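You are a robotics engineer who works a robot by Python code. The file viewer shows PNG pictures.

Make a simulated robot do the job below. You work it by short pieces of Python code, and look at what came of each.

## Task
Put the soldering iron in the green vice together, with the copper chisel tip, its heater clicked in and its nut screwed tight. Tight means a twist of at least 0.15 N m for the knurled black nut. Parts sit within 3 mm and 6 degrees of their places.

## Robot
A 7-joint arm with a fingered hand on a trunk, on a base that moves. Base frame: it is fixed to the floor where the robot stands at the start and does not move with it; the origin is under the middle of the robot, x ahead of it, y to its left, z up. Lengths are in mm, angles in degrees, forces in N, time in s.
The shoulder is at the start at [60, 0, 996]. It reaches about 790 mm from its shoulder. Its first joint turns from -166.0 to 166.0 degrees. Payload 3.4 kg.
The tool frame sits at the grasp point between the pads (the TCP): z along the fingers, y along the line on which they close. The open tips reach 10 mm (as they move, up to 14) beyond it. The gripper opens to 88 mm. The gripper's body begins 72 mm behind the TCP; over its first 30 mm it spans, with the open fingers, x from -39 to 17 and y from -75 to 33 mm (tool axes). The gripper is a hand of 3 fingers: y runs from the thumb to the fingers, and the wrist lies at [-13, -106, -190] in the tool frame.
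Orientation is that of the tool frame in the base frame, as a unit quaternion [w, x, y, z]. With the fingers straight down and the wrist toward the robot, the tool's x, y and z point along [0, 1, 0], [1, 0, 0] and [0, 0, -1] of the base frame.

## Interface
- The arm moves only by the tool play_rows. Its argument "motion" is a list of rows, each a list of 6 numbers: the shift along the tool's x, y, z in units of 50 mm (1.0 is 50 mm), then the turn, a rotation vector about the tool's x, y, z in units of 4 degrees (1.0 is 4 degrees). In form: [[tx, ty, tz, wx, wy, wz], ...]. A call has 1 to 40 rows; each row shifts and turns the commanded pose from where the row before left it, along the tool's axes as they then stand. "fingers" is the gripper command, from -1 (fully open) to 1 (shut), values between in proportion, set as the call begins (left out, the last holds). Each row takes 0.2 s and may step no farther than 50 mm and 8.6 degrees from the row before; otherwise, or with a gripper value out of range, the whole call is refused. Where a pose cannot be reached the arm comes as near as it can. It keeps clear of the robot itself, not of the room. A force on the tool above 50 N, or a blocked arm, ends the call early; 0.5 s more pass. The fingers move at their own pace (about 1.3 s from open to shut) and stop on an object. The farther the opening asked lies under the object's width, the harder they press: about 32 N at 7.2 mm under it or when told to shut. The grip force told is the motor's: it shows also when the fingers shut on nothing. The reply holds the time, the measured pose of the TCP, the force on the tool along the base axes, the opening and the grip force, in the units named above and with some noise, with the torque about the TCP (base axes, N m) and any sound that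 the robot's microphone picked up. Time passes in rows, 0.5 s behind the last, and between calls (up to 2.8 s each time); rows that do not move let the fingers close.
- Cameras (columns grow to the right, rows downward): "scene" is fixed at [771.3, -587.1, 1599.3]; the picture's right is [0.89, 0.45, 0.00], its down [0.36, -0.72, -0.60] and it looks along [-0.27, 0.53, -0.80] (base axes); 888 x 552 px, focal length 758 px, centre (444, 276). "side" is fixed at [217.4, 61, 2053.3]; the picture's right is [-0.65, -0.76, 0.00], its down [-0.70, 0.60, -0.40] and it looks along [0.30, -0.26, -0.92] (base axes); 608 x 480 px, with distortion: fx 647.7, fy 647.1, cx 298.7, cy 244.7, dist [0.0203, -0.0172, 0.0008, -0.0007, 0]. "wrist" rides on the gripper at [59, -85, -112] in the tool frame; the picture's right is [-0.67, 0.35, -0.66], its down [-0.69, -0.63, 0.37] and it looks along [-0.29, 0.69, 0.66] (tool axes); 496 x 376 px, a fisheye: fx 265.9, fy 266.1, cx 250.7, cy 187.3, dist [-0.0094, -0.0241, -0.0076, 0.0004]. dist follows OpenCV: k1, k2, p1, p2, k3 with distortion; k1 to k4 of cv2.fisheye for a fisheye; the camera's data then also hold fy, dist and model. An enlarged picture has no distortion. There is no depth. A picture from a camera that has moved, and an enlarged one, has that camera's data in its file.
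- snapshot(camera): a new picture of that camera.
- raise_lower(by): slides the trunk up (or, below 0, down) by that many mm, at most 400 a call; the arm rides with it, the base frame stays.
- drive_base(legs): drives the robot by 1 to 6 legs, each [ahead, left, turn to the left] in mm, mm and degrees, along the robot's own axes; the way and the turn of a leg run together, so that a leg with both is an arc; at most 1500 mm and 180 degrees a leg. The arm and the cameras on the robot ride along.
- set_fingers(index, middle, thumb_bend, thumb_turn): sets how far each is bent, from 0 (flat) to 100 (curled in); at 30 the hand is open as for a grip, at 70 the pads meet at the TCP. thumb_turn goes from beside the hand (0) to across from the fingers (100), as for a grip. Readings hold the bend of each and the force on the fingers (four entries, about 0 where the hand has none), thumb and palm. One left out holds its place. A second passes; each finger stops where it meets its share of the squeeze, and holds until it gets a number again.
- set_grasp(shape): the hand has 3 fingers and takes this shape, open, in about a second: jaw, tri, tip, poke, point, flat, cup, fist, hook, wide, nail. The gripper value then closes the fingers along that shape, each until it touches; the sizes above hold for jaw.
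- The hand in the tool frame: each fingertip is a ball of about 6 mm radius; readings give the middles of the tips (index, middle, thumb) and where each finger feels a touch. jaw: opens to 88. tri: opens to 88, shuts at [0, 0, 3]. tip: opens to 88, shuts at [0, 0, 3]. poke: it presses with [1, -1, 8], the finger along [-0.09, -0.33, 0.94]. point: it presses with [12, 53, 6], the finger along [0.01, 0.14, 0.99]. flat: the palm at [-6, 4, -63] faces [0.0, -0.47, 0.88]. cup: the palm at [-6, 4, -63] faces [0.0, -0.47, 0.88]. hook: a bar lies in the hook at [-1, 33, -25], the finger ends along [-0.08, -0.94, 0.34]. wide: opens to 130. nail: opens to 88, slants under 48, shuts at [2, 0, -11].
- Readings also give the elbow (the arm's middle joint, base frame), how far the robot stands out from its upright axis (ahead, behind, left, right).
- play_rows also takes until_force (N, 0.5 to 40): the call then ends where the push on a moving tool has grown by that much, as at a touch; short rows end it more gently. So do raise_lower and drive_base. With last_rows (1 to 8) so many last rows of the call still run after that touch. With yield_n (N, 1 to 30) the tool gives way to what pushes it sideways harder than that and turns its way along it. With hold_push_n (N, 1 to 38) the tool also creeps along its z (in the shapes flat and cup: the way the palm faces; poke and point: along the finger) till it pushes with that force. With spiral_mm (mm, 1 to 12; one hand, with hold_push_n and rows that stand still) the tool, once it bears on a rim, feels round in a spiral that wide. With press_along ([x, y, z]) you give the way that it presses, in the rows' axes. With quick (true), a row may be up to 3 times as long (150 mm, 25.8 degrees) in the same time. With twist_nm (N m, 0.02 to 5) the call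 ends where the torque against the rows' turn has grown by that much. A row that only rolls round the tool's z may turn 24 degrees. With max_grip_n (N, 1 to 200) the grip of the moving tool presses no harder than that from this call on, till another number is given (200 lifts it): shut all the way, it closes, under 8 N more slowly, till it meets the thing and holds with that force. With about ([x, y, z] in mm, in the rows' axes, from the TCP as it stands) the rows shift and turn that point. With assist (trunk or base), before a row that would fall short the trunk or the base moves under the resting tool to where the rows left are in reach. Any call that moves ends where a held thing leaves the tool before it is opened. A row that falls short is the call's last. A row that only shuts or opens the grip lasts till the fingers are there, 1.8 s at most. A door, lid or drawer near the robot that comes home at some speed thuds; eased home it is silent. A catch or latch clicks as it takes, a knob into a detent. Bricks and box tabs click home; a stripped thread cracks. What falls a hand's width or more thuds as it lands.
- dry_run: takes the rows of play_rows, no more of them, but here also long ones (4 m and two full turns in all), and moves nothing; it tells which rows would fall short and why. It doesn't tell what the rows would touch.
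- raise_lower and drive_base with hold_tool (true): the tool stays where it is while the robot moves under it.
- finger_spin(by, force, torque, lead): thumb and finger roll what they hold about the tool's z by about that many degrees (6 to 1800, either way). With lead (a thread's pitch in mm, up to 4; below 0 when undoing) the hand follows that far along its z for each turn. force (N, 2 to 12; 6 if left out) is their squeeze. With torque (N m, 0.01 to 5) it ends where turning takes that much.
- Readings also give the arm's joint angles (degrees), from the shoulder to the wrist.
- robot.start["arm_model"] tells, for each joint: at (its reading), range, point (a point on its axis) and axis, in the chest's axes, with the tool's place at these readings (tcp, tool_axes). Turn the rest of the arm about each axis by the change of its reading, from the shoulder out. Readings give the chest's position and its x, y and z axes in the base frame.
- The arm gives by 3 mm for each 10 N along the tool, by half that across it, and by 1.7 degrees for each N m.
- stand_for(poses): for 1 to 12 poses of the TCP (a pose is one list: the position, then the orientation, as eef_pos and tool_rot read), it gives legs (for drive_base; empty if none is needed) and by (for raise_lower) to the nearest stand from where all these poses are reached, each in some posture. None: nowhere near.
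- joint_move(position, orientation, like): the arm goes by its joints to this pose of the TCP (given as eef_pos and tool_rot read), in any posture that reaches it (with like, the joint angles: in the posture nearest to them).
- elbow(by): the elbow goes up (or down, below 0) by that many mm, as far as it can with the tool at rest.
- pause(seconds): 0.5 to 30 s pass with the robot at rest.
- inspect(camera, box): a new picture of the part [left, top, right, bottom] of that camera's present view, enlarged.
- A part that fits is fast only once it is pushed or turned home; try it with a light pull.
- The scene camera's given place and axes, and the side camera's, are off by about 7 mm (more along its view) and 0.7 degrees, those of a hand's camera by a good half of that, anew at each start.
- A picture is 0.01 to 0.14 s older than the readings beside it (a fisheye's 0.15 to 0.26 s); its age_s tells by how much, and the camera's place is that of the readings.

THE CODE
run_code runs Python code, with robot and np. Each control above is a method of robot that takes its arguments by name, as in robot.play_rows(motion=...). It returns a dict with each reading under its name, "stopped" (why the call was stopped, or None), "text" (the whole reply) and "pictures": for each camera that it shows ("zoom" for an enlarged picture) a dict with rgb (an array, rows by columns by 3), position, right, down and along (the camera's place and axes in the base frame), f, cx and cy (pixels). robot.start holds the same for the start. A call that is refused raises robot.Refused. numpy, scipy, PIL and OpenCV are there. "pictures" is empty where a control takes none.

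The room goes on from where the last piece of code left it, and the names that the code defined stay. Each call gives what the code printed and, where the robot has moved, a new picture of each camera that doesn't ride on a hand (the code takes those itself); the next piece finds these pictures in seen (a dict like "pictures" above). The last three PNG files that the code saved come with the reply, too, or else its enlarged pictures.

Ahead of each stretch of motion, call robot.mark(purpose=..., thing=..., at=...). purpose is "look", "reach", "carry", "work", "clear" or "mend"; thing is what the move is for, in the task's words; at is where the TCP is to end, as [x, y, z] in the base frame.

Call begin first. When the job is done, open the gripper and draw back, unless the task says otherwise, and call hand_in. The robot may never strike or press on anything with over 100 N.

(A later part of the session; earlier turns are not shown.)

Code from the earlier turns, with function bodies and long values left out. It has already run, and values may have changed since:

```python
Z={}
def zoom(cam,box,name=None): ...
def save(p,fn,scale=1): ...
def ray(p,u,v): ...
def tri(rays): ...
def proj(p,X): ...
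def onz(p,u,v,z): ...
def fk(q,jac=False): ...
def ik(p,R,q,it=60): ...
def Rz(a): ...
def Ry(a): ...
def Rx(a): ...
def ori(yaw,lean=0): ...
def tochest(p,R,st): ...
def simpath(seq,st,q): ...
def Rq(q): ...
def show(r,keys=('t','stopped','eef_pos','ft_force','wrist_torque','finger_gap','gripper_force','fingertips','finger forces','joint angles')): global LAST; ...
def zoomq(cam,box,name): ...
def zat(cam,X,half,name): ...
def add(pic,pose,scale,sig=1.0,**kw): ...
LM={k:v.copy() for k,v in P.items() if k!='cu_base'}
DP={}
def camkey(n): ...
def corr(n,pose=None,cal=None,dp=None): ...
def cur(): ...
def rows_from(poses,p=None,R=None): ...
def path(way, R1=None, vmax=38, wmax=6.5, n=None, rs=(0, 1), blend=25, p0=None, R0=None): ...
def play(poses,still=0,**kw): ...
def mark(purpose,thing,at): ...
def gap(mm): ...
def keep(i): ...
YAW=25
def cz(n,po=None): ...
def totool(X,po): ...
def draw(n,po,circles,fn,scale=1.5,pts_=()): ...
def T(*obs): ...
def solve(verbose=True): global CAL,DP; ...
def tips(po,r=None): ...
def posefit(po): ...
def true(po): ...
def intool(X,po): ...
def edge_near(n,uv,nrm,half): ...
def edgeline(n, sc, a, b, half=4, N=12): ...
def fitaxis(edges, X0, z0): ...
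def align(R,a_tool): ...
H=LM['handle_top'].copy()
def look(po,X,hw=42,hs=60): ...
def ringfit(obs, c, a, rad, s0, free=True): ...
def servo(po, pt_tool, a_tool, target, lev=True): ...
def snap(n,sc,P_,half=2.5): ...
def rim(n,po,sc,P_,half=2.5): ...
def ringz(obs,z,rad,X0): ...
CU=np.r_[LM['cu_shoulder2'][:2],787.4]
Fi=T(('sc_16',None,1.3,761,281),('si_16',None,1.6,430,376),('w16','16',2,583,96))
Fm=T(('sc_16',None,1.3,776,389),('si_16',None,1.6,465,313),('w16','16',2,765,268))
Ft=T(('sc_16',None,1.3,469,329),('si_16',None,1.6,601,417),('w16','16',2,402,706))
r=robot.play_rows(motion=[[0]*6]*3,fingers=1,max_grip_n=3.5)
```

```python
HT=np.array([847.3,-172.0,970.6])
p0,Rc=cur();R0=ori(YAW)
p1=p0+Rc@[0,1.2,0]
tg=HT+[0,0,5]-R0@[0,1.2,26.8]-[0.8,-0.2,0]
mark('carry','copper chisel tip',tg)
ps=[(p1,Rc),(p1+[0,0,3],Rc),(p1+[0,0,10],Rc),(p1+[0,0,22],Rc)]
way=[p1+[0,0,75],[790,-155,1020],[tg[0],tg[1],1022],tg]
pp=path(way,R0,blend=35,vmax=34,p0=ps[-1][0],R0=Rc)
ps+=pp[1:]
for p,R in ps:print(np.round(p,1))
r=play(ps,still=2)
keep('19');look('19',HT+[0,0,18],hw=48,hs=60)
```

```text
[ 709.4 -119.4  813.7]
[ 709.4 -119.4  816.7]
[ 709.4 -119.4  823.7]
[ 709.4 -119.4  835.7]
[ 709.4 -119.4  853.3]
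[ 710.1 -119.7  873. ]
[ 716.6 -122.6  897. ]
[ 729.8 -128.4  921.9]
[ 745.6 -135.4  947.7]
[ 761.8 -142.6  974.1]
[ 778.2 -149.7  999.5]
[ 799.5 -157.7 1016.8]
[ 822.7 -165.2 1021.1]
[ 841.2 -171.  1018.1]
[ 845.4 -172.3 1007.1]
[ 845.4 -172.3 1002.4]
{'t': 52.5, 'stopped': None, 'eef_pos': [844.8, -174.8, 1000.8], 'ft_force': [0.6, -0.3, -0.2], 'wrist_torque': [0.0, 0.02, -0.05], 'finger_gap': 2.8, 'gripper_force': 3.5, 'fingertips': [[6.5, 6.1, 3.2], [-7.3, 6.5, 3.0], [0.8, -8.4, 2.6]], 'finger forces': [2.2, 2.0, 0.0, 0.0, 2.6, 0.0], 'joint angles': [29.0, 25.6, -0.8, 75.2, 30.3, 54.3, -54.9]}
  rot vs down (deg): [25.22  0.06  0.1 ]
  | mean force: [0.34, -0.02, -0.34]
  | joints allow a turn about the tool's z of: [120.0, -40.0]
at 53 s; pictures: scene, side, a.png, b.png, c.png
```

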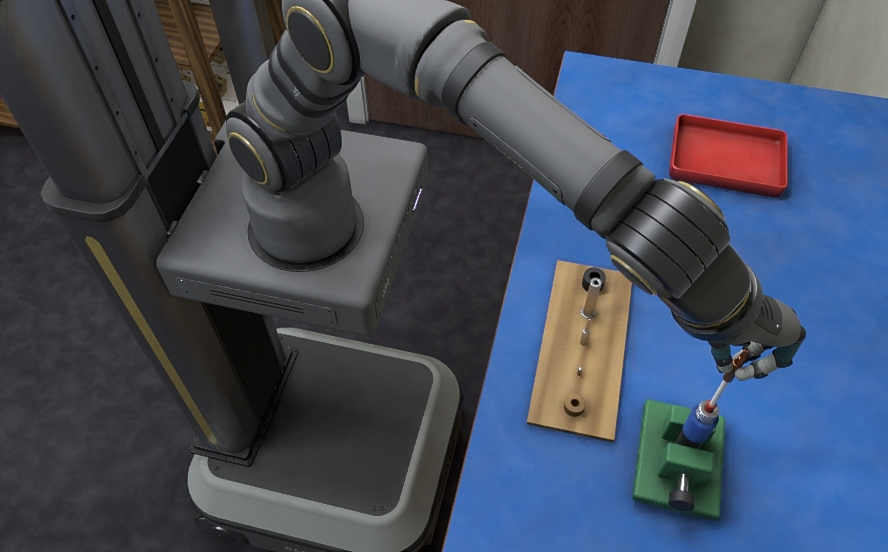

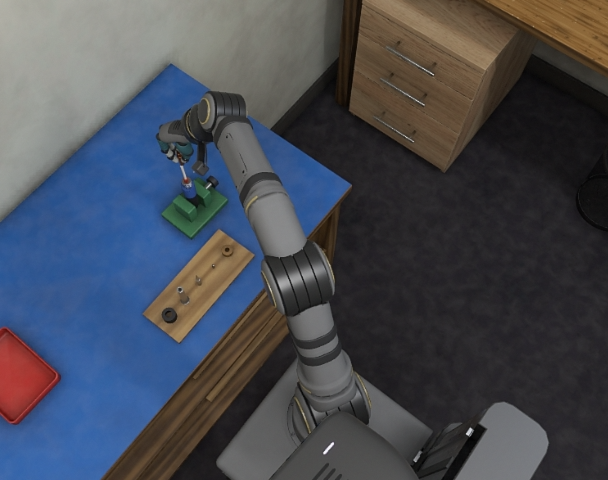

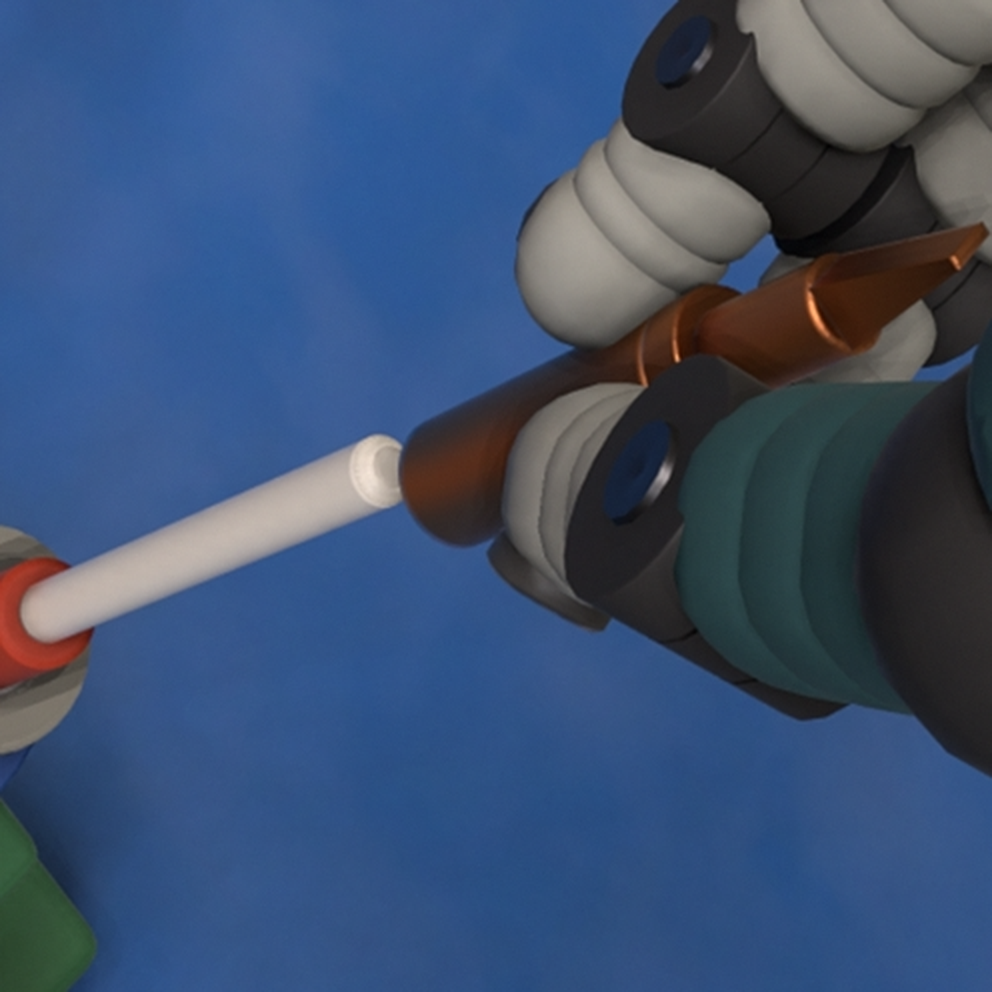

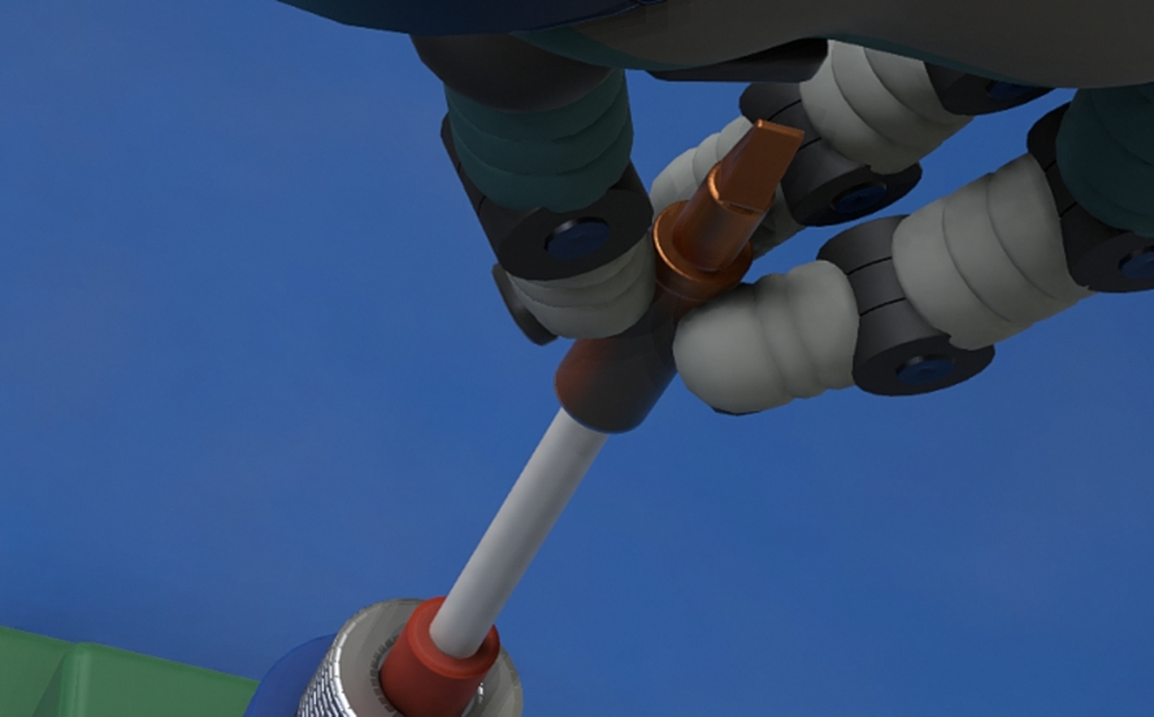

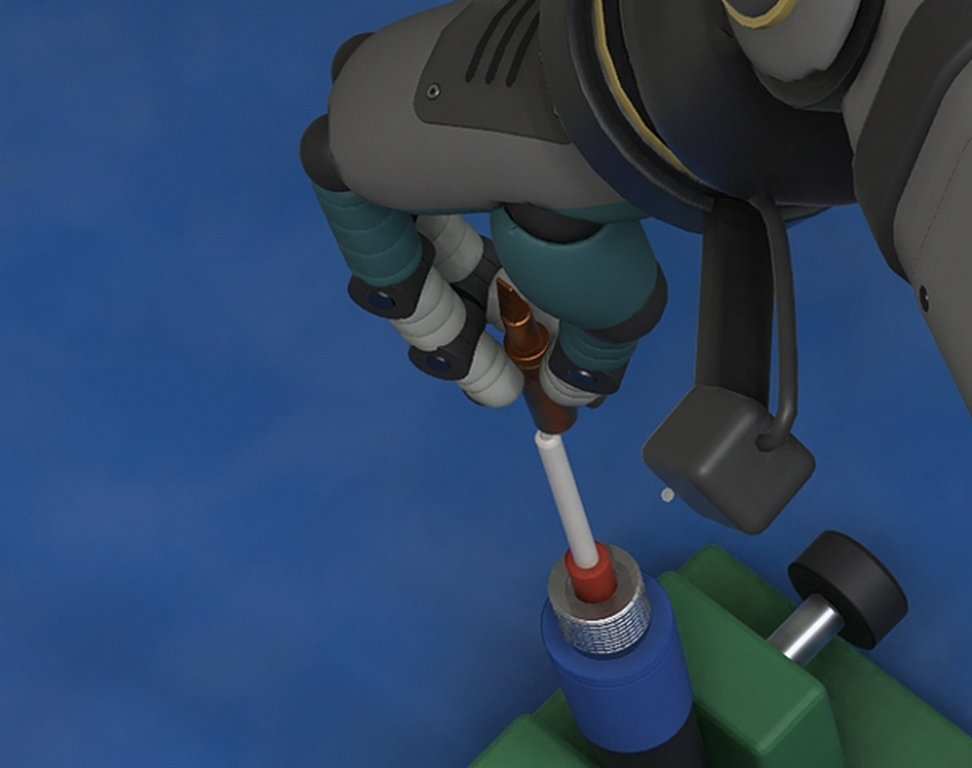

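```python
LM['htop4']=HT.copy()
add('w19','19',2,1.0,htop4=(383,470),rtop4=(45,613));add('si_19','19',1.6,1.0,T_s1=(434,91))
posefit('19')
T(('w19','19',2,383,470),('si_19',None,1.6,547,437))
Erod=[('w19','19',edgeline('w19',2,(80,567),(345,448)),2.5),('w19','19',edgeline('w19',2,(100,623),(370,512)),2.5),
   ('sc_19',None,edgeline('sc_19',1.3,(450,594),(555,417)),2.5),('sc_19',None,edgeline('sc_19',1.3,(500,613),(603,442)),2.5)]
cr,ar=fitaxis(Erod,HT,970.6)
top=T(('w19','19',2,972,245),('sc_19',None,1.3,781,128),('si_19',None,1.6,503,284))
rb=rim('w19','19',2,[(415,431),(403,450),(399,478),(407,510),(428,534),(455,546)])+rim('sc_19',None,1.3,[(557,372),(557,393),(568,414),(590,429),(615,432),(637,424)])+rim('si_19',None,1.6,[(536,423),(545,432),(558,434),(570,429),(576,417)],1.5)
B=ringfit(rb,HT,np.array([0,0,1.]),4.5,4)
a=(top-B)/np.linalg.norm(top-B);print('len',np.linalg.norm(top-B),'tilt',np.degrees(a[:2]),'off',B-cr)
```

```text
pose 19 [0.61 0.78 0.15 0.18 0.25 0.  ]
   []
[ 847.  -172.   971.2] [0. 0.]
axis at z 970.6 [ 847.26 -172.07] tilt deg [-0.04 -0.09] res [-0.06, -0.06, -0.02, -0.02]
[ 848.2 -173.6 1025.5] [0.47 0.31 0.31]
rim [ 846.78 -174.86  977.43] [ 0.11  0.03 -0.18 -0.47 -0.6  -0.51  0.12  0.19  0.25  0.21  0.11 -0.08
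 -0.31  0.15  0.41  0.29  0.21]
len 48.13853471260808 tilt [1.71403765 1.50913521] off [-0.47730421 -2.78374928  6.82752739]
at 53 s; pictures: none, as the robot has not moved
```

```python
B=ringfit(rb[:12],HT,np.array([0,0,1.]),4.4,4)
top=T(('w19','19',2,972,245),('sc_19',None,1.3,781,128))
sh=T(('w19','19',2,728,359),('sc_19',None,1.3,703,246),('si_19',None,1.6,527,344))
E=[('w19','19',edgeline('w19',2,(435,418),(565,354)),4.5),('w19','19',edgeline('w19',2,(472,544),(490,537),N=5),4.5),('w19','19',edgeline('w19',2,(745,292),(810,262)),3.25),
   ('sc_19',None,edgeline('sc_19',1.3,(561,364),(574,345),N=6),4.5),('sc_19',None,edgeline('sc_19',1.3,(645,415),(672,378),N=6),4.5),
   ('sc_19',None,edgeline('sc_19',1.3,(678,220),(704,180),N=6),3.25),('sc_19',None,edgeline('sc_19',1.3,(738,256),(767,212),N=6),3.25)]
c,a=fitaxis(E,B,B[2])
cs=[(B,4.5,a),(B+29*a,4.5,a),(cr,2.5)]
draw('w19','19',cs,'a.png',2,[B+50*a]);draw('sc_19',None,cs,'b.png',1.3,[B+50*a]);draw('si_19',None,cs,'c.png',1.6,[B+50*a])
```

```text
rim [ 846.91 -174.83  977.29] [ 0.18  0.11 -0.07 -0.35 -0.46 -0.36  0.33  0.36  0.35  0.25  0.1  -0.12]
[ 848.3 -173.7 1025.7] [0.36 0.36]
[ 847.5 -174.1 1004.7] [0.72 0.22 0.71]
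weak edge w19 [745. 292.] 8
weak edge sc_19 [678. 220.] 3
axis at z 977.2861296834432 [ 846.73 -174.56] tilt deg [1.46 0.87] res [-0.02, -0.05, -0.0, -0.03, -0.04, -0.5, -0.06]
at 53 s; pictures: a.png, b.png, c.png
```

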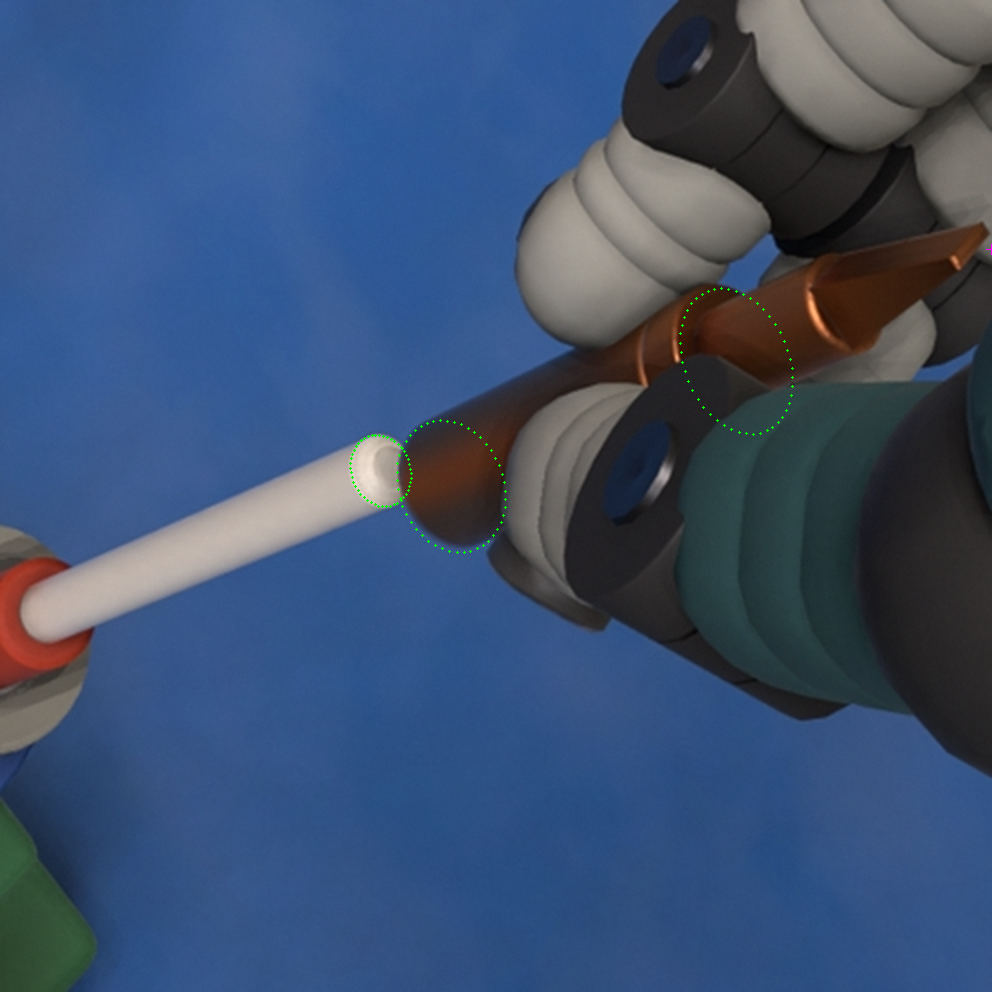

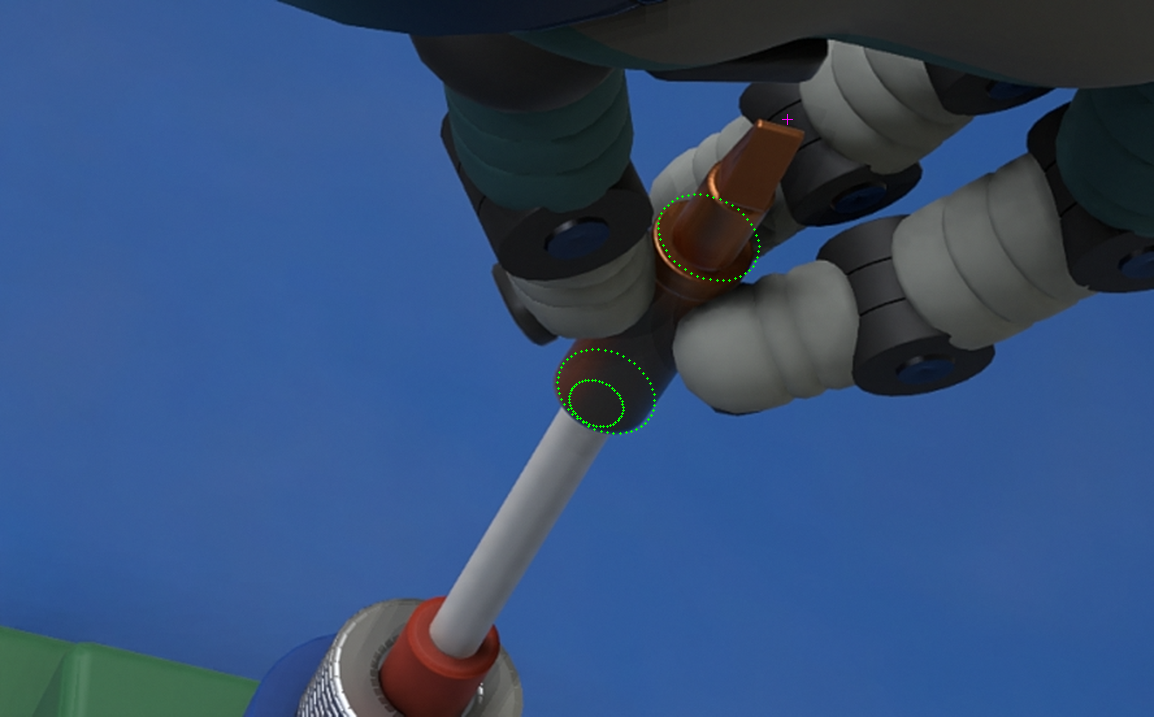

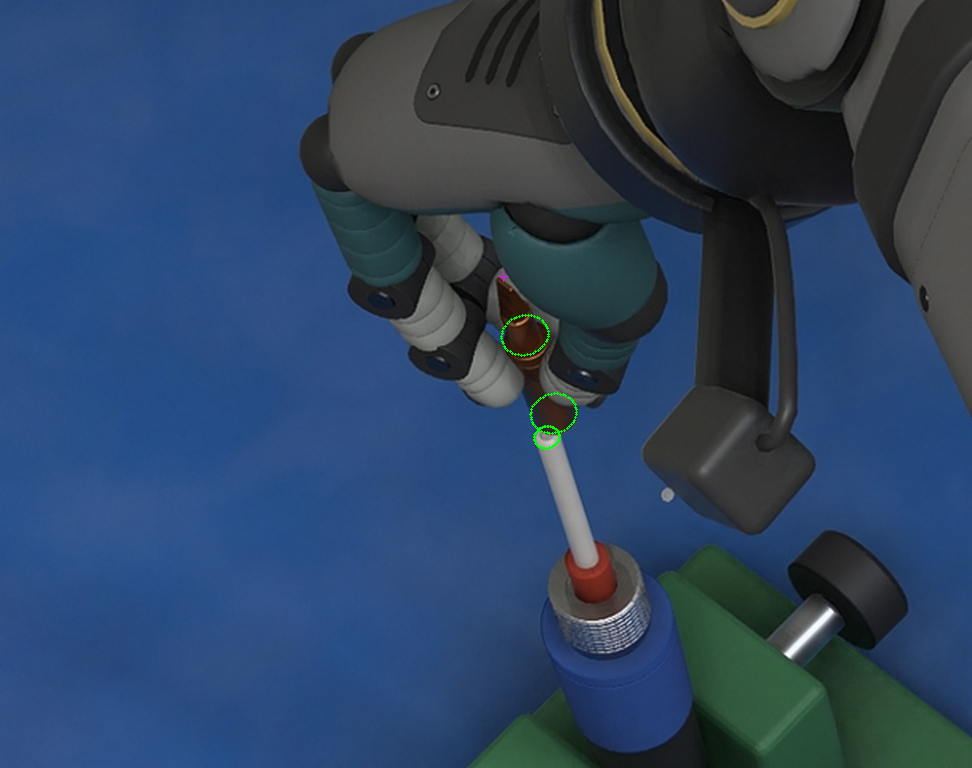

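```python
B=c-a*1.0
p,R=true('19');b_t=R.T@(B-p);a_t=R.T@a;print(b_t,a_t)
tg,R1=servo('19',b_t,a_t,cr+[0,0,2.6]);print(tg)
r=play(path([tg],R1,n=3),still=2)
keep('20');look('20',HT+[0,0,14],hw=48,hs=60)
```

```text
[-1.21474569  1.03188604 24.64814735] [ 0.00931139  0.02594928 -0.99961989]
[ 844.72086514 -172.66957943  997.67770082]
{'t': 53.6, 'stopped': None, 'eef_pos': [845.3, -172.2, 997.9], 'ft_force': [0.0, 0.2, -0.6], 'wrist_torque': [0.02, 0.01, 0.01], 'finger_gap': 2.8, 'gripper_force': 3.5, 'fingertips': [[6.5, 6.1, 3.2], [-7.3, 6.5, 3.0], [0.8, -8.4, 2.6]], 'finger forces': [2.3, 2.0, 0.0, 0.1, 2.6, 0.1], 'joint angles': [30.0, 24.7, 0.1, 77.7, 32.7, 52.1, -57.0]}
  rot vs down (deg): [25.16 -1.76  0.44]
  | mean force: [0.28, -0.36, -0.31]
  | joints allow a turn about the tool's z of: [130.0, -50.0]
at 54 s; pictures: scene, side, a.png, b.png, c.png
```

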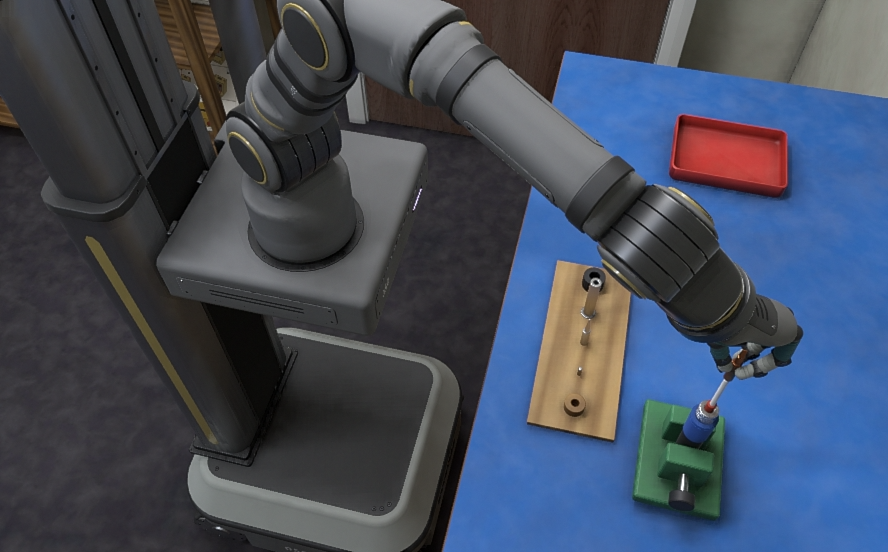

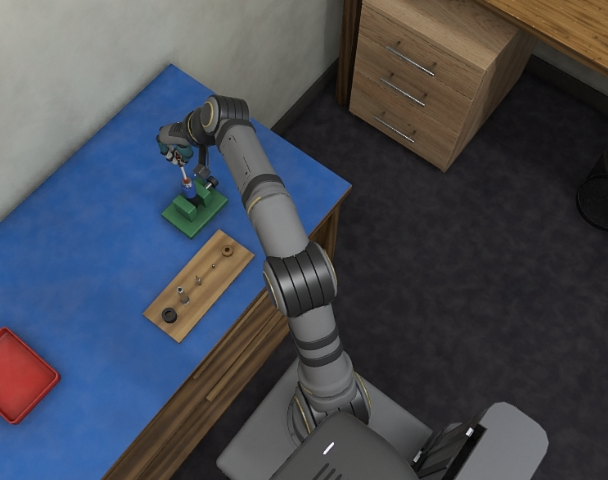

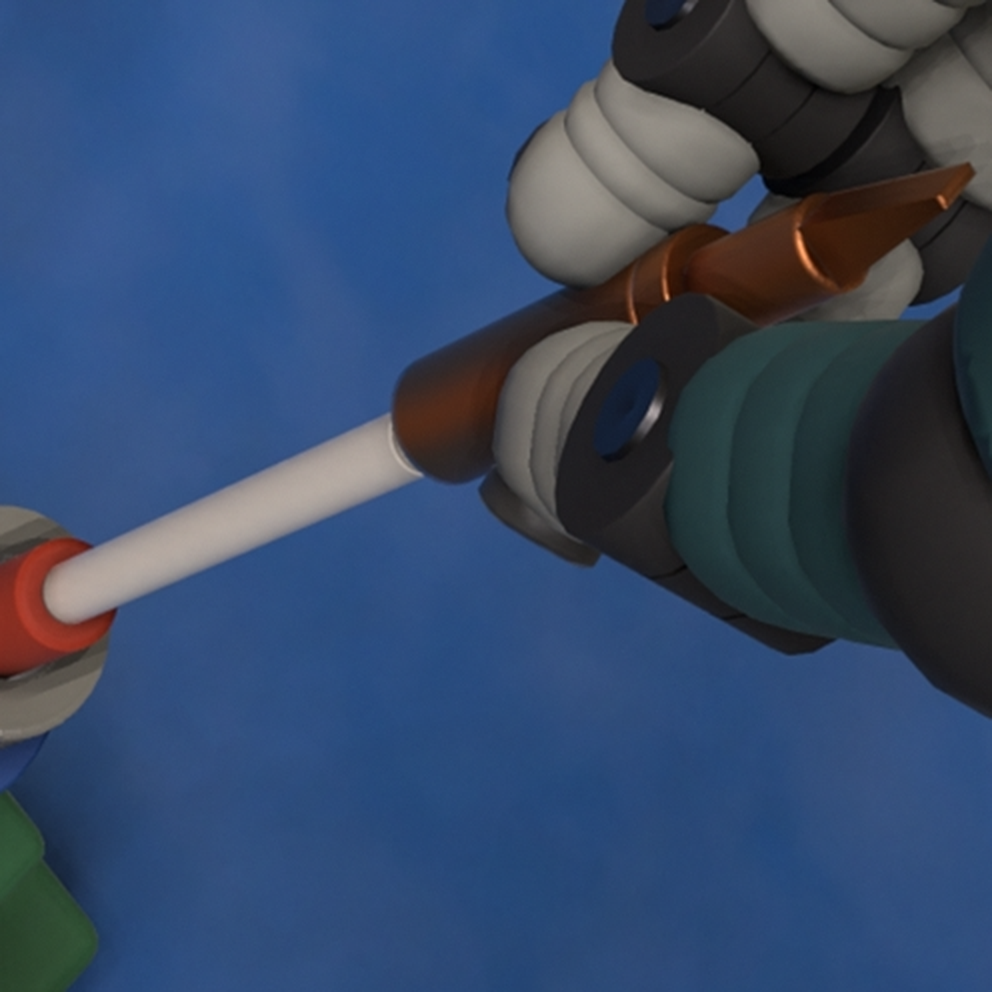

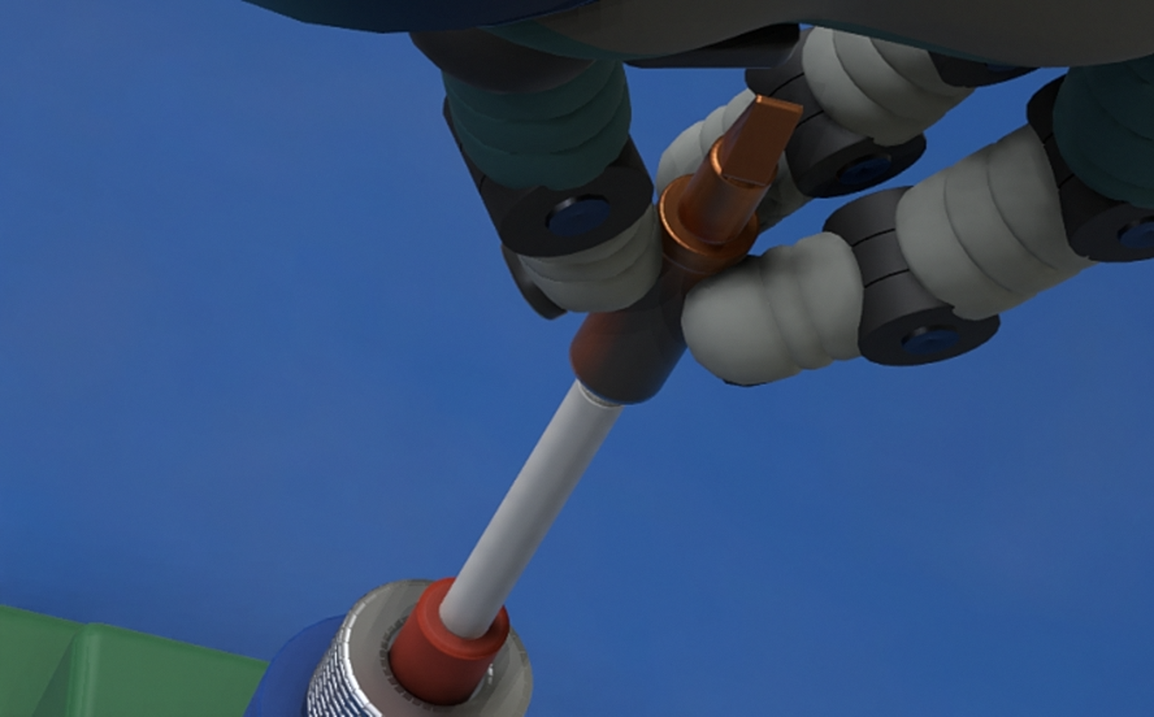

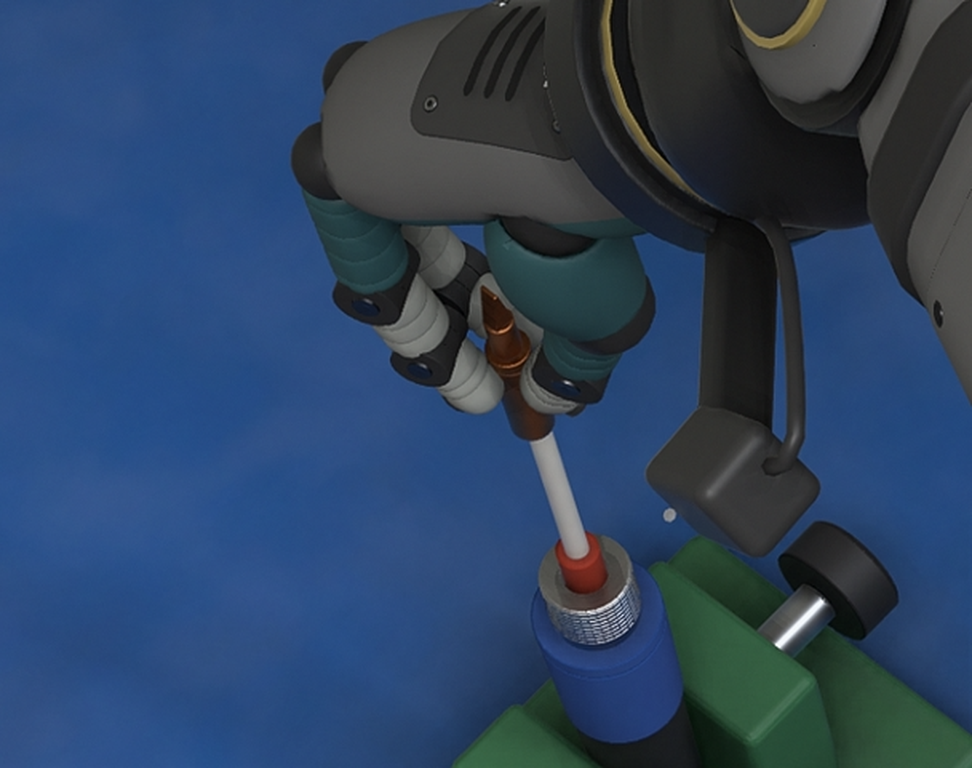

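```python
DP['20']=DP['19'].copy()
Erod=[('w20','20',edgeline('w20',2,(100,546),(385,416)),2.45),('w20','20',edgeline('w20',2,(125,604),(410,482)),2.45),
   ('sc_20',None,edgeline('sc_20',1.3,(460,574),(572,386)),2.45),('sc_20',None,edgeline('sc_20',1.3,(510,593),(618,413)),2.45)]
cr,ar=fitaxis(Erod,HT,972)
E=[('w20','20',edgeline('w20',2,(428,356),(555,293)),4.46),('w20','20',edgeline('w20',2,(465,481),(483,474),N=5),4.46),('w20','20',edgeline('w20',2,(735,232),(795,203)),3.22),
   ('sc_20',None,edgeline('sc_20',1.3,(575,339),(587,319),N=6),4.46),('sc_20',None,edgeline('sc_20',1.3,(660,388),(682,355),N=6),4.46),
   ('sc_20',None,edgeline('sc_20',1.3,(742,228),(768,187),N=6),3.2)]
c,a=fitaxis(E,HT,972);print(c-cr)
```

```text
axis at z 972 [ 847.37 -171.57] tilt deg [-0.04 -0.23] res [-0.03, -0.03, 0.04, 0.04]
weak edge w20 [735. 232.] 8
axis at z 972 [ 847.37 -171.08] tilt deg [ 0.06 -0.32] res [-0.02, -0.05, -0.0, 0.0, 0.0, -0.0]
[0.00981062 0.48890248 0.        ]
at 54 s; pictures: none, as the robot has not moved
```

```python
p0,Rc=cur();dxy=np.array([0,-0.4,0])
mark('carry','copper chisel tip',p0+dxy+[0,0,-29])
ps=[(p0+dxy+[0,0,-d],Rc) for d in(1,2.5,4,6,9,13,17,21,24,26.5,28.5,30,31.5,33)]
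r=play(ps,still=1,until_force=2.5)
keep('21');look('21',HT+[0,0,0],hw=48,hs=60)
```

```text
{'t': 56.9, 'stopped': "stopped in row 14: the force on the tool changed by as much as was asked; the commanded pose now lies on the row's line, as far along as the tool got", 'eef_pos': [846.9, -173.6, 968.9], 'ft_force': [0.3, -0.7, 0.9], 'wrist_torque': [0.02, 0.02, -0.01], 'finger_gap': 2.4, 'gripper_force': 3.5, 'fingertips': [[6.5, 6.1, 3.2], [-6.9, 4.6, 2.5], [-0.1, -8.3, 1.7]], 'finger forces': [2.0, 2.8, 0.1, 0.1, 2.8, 0.0], 'joint angles': [30.7, 25.7, 1.1, 81.5, 34.4, 48.1, -60.2]}
  rot vs down (deg): [25.16 -1.76  0.44]
  | joints allow a turn about the tool's z of: [130.0, -50.0]
at 57 s; pictures: scene, side, a.png, b.png, c.png
```

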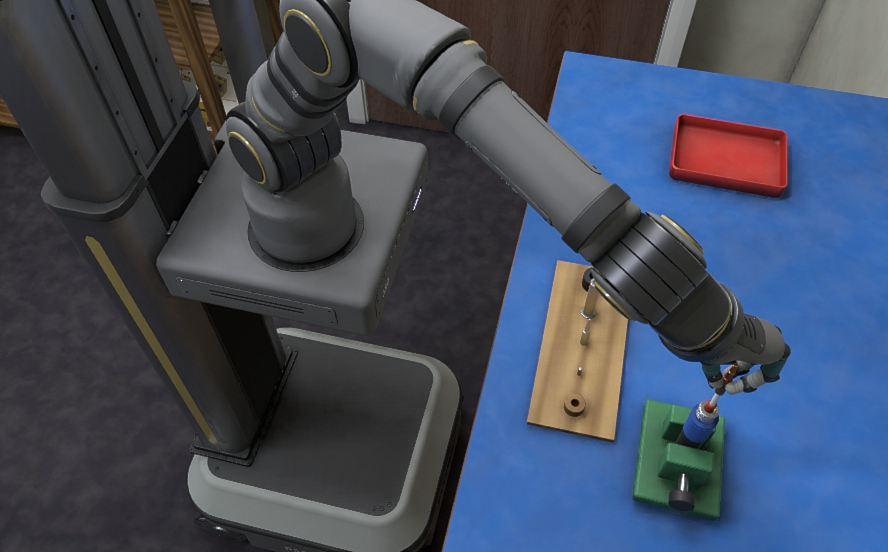

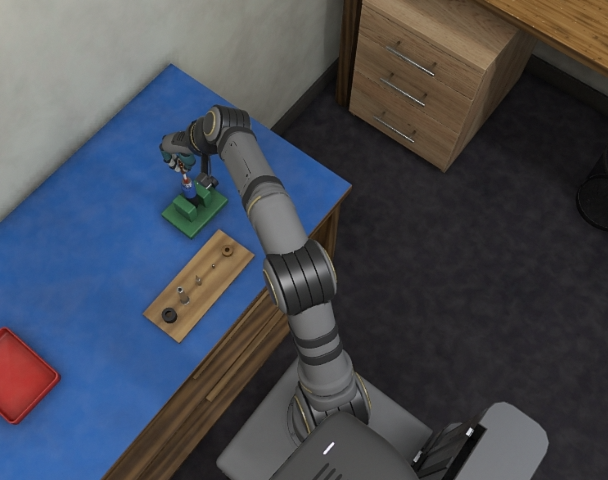

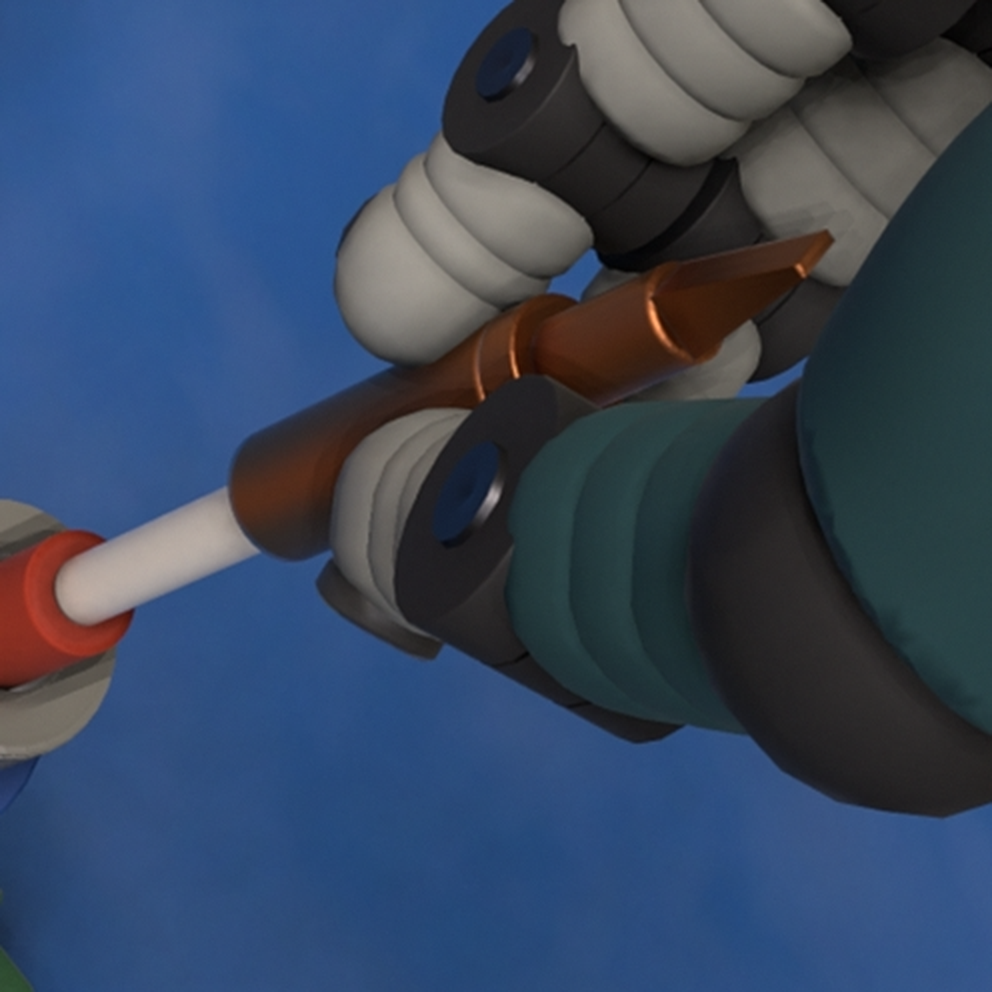

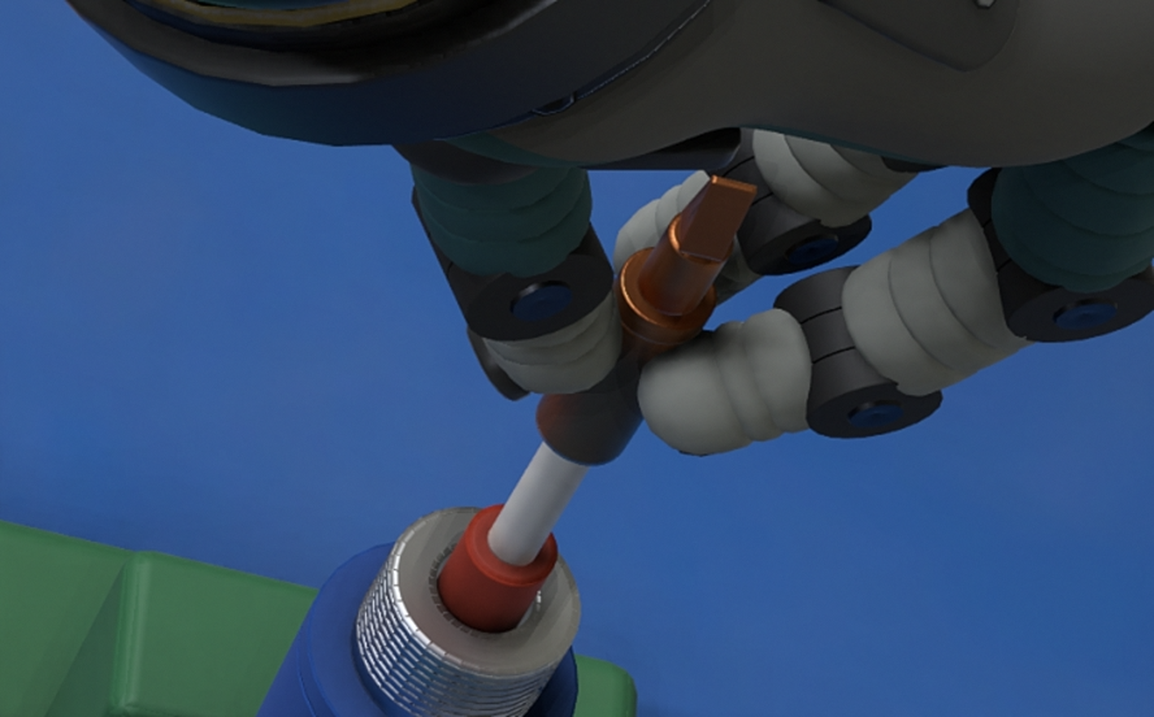

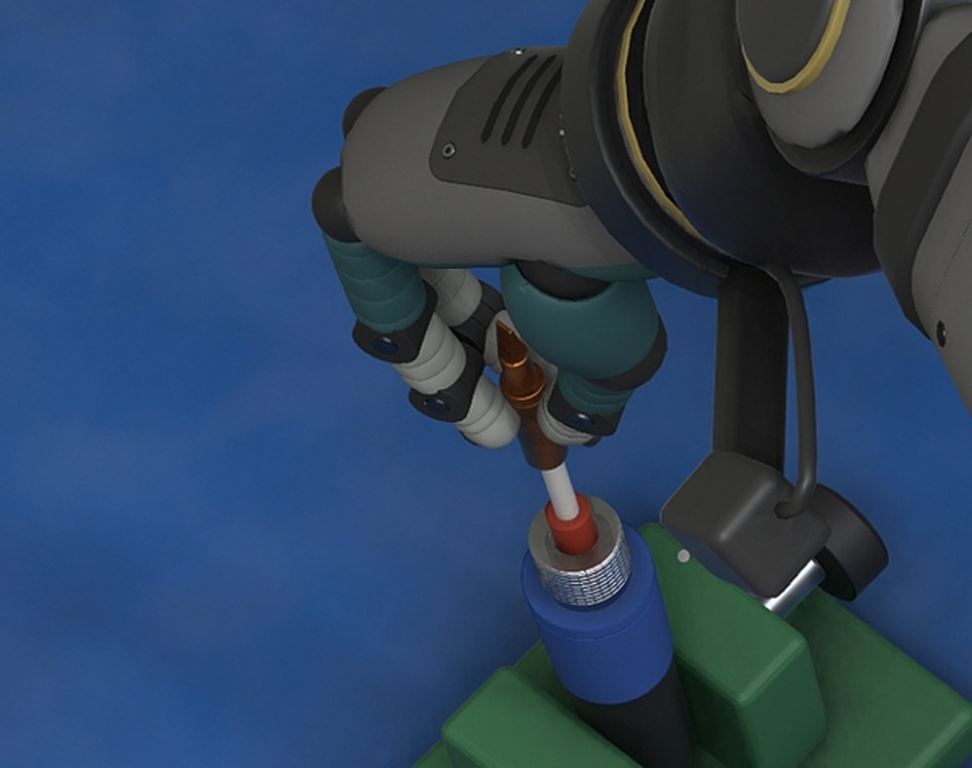

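```python
tt=T(('sc_21',None,1.3,734,184),('si_21',None,1.6,503,324));print(tt-H)
zoomq('scene',[520,258,668,350],'sc_b21');save(Z['sc_b21'],'a.png',1.3)
zoomq('side',[130,265,231,345],'si_b21');save(Z['si_b21'],'b.png',1.6)
```

```text
[ 847.6 -171.7  995.2] [0.17 0.17]
[ 0.26115386  0.52609131 83.4143132 ]
at 57 s; pictures: a.png, b.png
```

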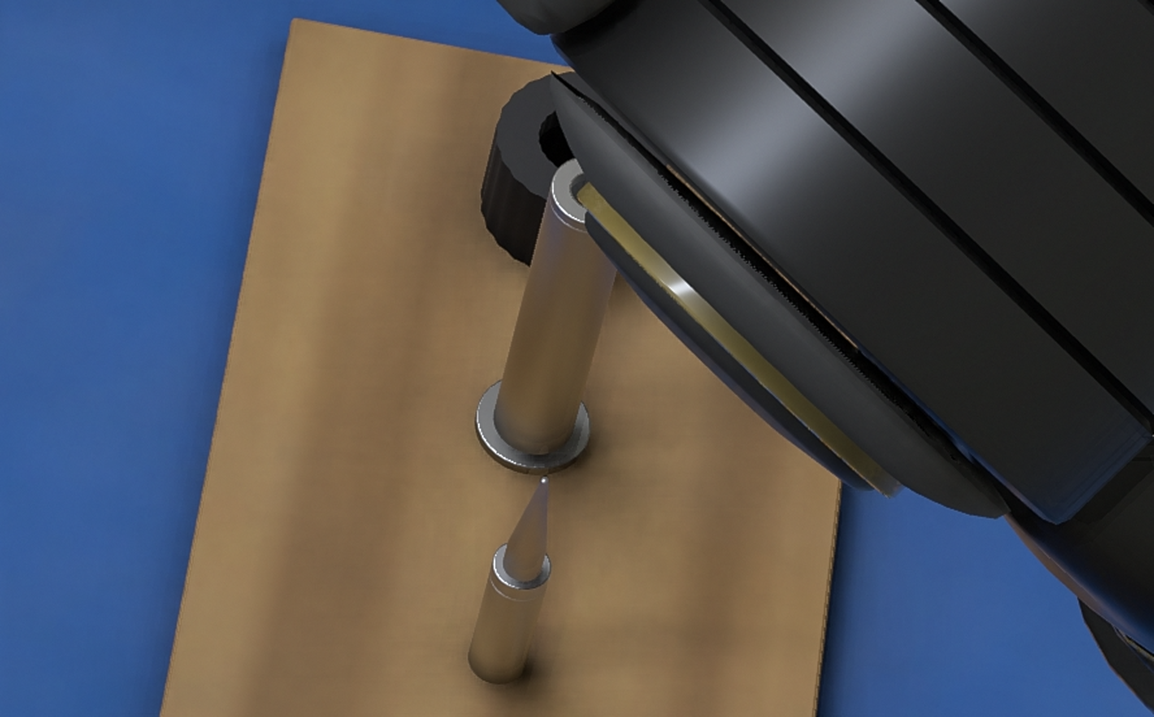

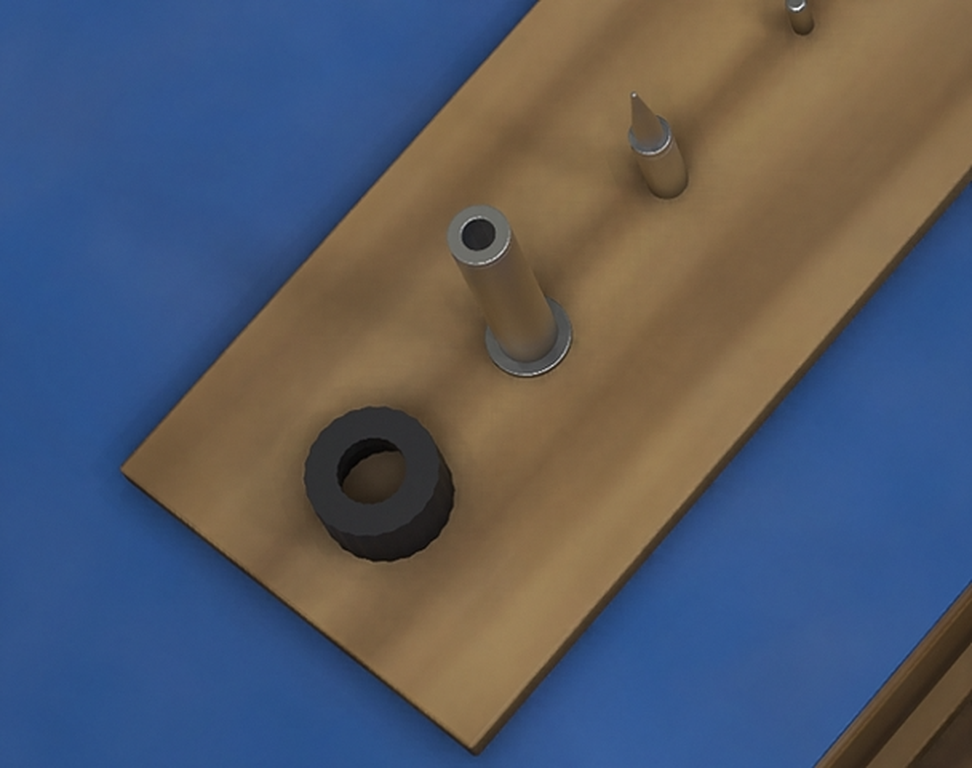

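```python
FL=T(('sc_b21',None,1.3,533,422),('si_b21',None,1.6,529,334));ST=T(('sc_b21',None,1.3,544,480),('si_b21',None,1.6,634,95))
SL=onz(cz('si_b21'),479/1.6,234/1.6,854.0);NT=onz(cz('si_b21'),372/1.6,470/1.6,807.5)
print(SL,NT,'old check',onz(cz('si_b'),301,159,854.0),LM['sleeve_top'],onz(cz('si_b'),230.5,303,807.5),LM['nut_top'])
SL[:2]=(SL[:2]+FL[:2])/2
R0=ori(YAW);p0,Rc=cur()
mark('clear','copper chisel tip',[846.5,-173.5,1018])
r=play([(p0,Rc),(p0,Rc)]+path([[846.5,-173.5,1018]],R0,n=4),fingers=gap(28))
tg=SL+[0,0,-6]-R0@[0,1.0,0]-[0.4,-0.7,0.8]
mark('reach','sleeve',tg)
r=play(path([[800,-135,1018],[tg[0],tg[1],925],tg],R0,blend=35,vmax=40),still=2)
keep('22');look('22',SL+[0,0,-18],hw=52,hs=62)
```

```text
[690.6 -32.7 790.1] [0.02 0.02]
[700.4 -76.4 840.2] [0.03 0.03]
[690.60256136 -32.65349788 854.        ] [680.73513378  11.27109265 807.5       ] old check [686.67932968 -30.49628804 854.        ] [686.56012436 -30.60919624 854.00682448] [678.52842745  13.64013574 807.5       ] [678.42863079  13.68939854 807.50684868]
{'t': 59.5, 'stopped': None, 'eef_pos': [844.6, -173.0, 1019.8], 'ft_force': [-0.4, -0.1, 0.0], 'wrist_torque': [0.01, -0.04, -0.01], 'finger_gap': 27.4, 'gripper_force': 0.0, 'fingertips': [[8.1, 20.4, 2.8], [-6.8, 19.8, 3.6], [0.6, -21.1, 2.6]], 'finger forces': [0.1, 0.1, 0.0, 0.0, 0.0, 0.0], 'joint angles': [28.6, 25.2, -1.1, 72.4, 29.1, 56.9, -52.5]}
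  rot vs down (deg): [24.91  0.16  0.03]
  | joints allow a turn about the tool's z of: [120.0, -40.0]
{'t': 62.6, 'stopped': None, 'eef_pos': [690.3, -29.9, 846.6], 'ft_force': [0.6, -0.1, 0.5], 'wrist_torque': [-0.01, -0.01, 0.02], 'finger_gap': 27.4, 'gripper_force': 0.1, 'fingertips': [[8.1, 20.4, 2.8], [-6.8, 19.8, 3.6], [0.6, -21.1, 2.6]], 'finger forces': [0.0, 0.0, 0.0, 0.1, 0.1, 0.0], 'joint angles': [16.1, 4.3, 5.8, 135.9, 69.3, 14.0, -87.5]}
  rot vs down (deg): [24.75 -0.16 -0.03]
  | mean force: [0.4, -0.08, 0.22]
  | joints allow a turn about the tool's z of: [10.0, -200.0]
at 63 s; pictures: scene, side, a.png, b.png, c.png
```

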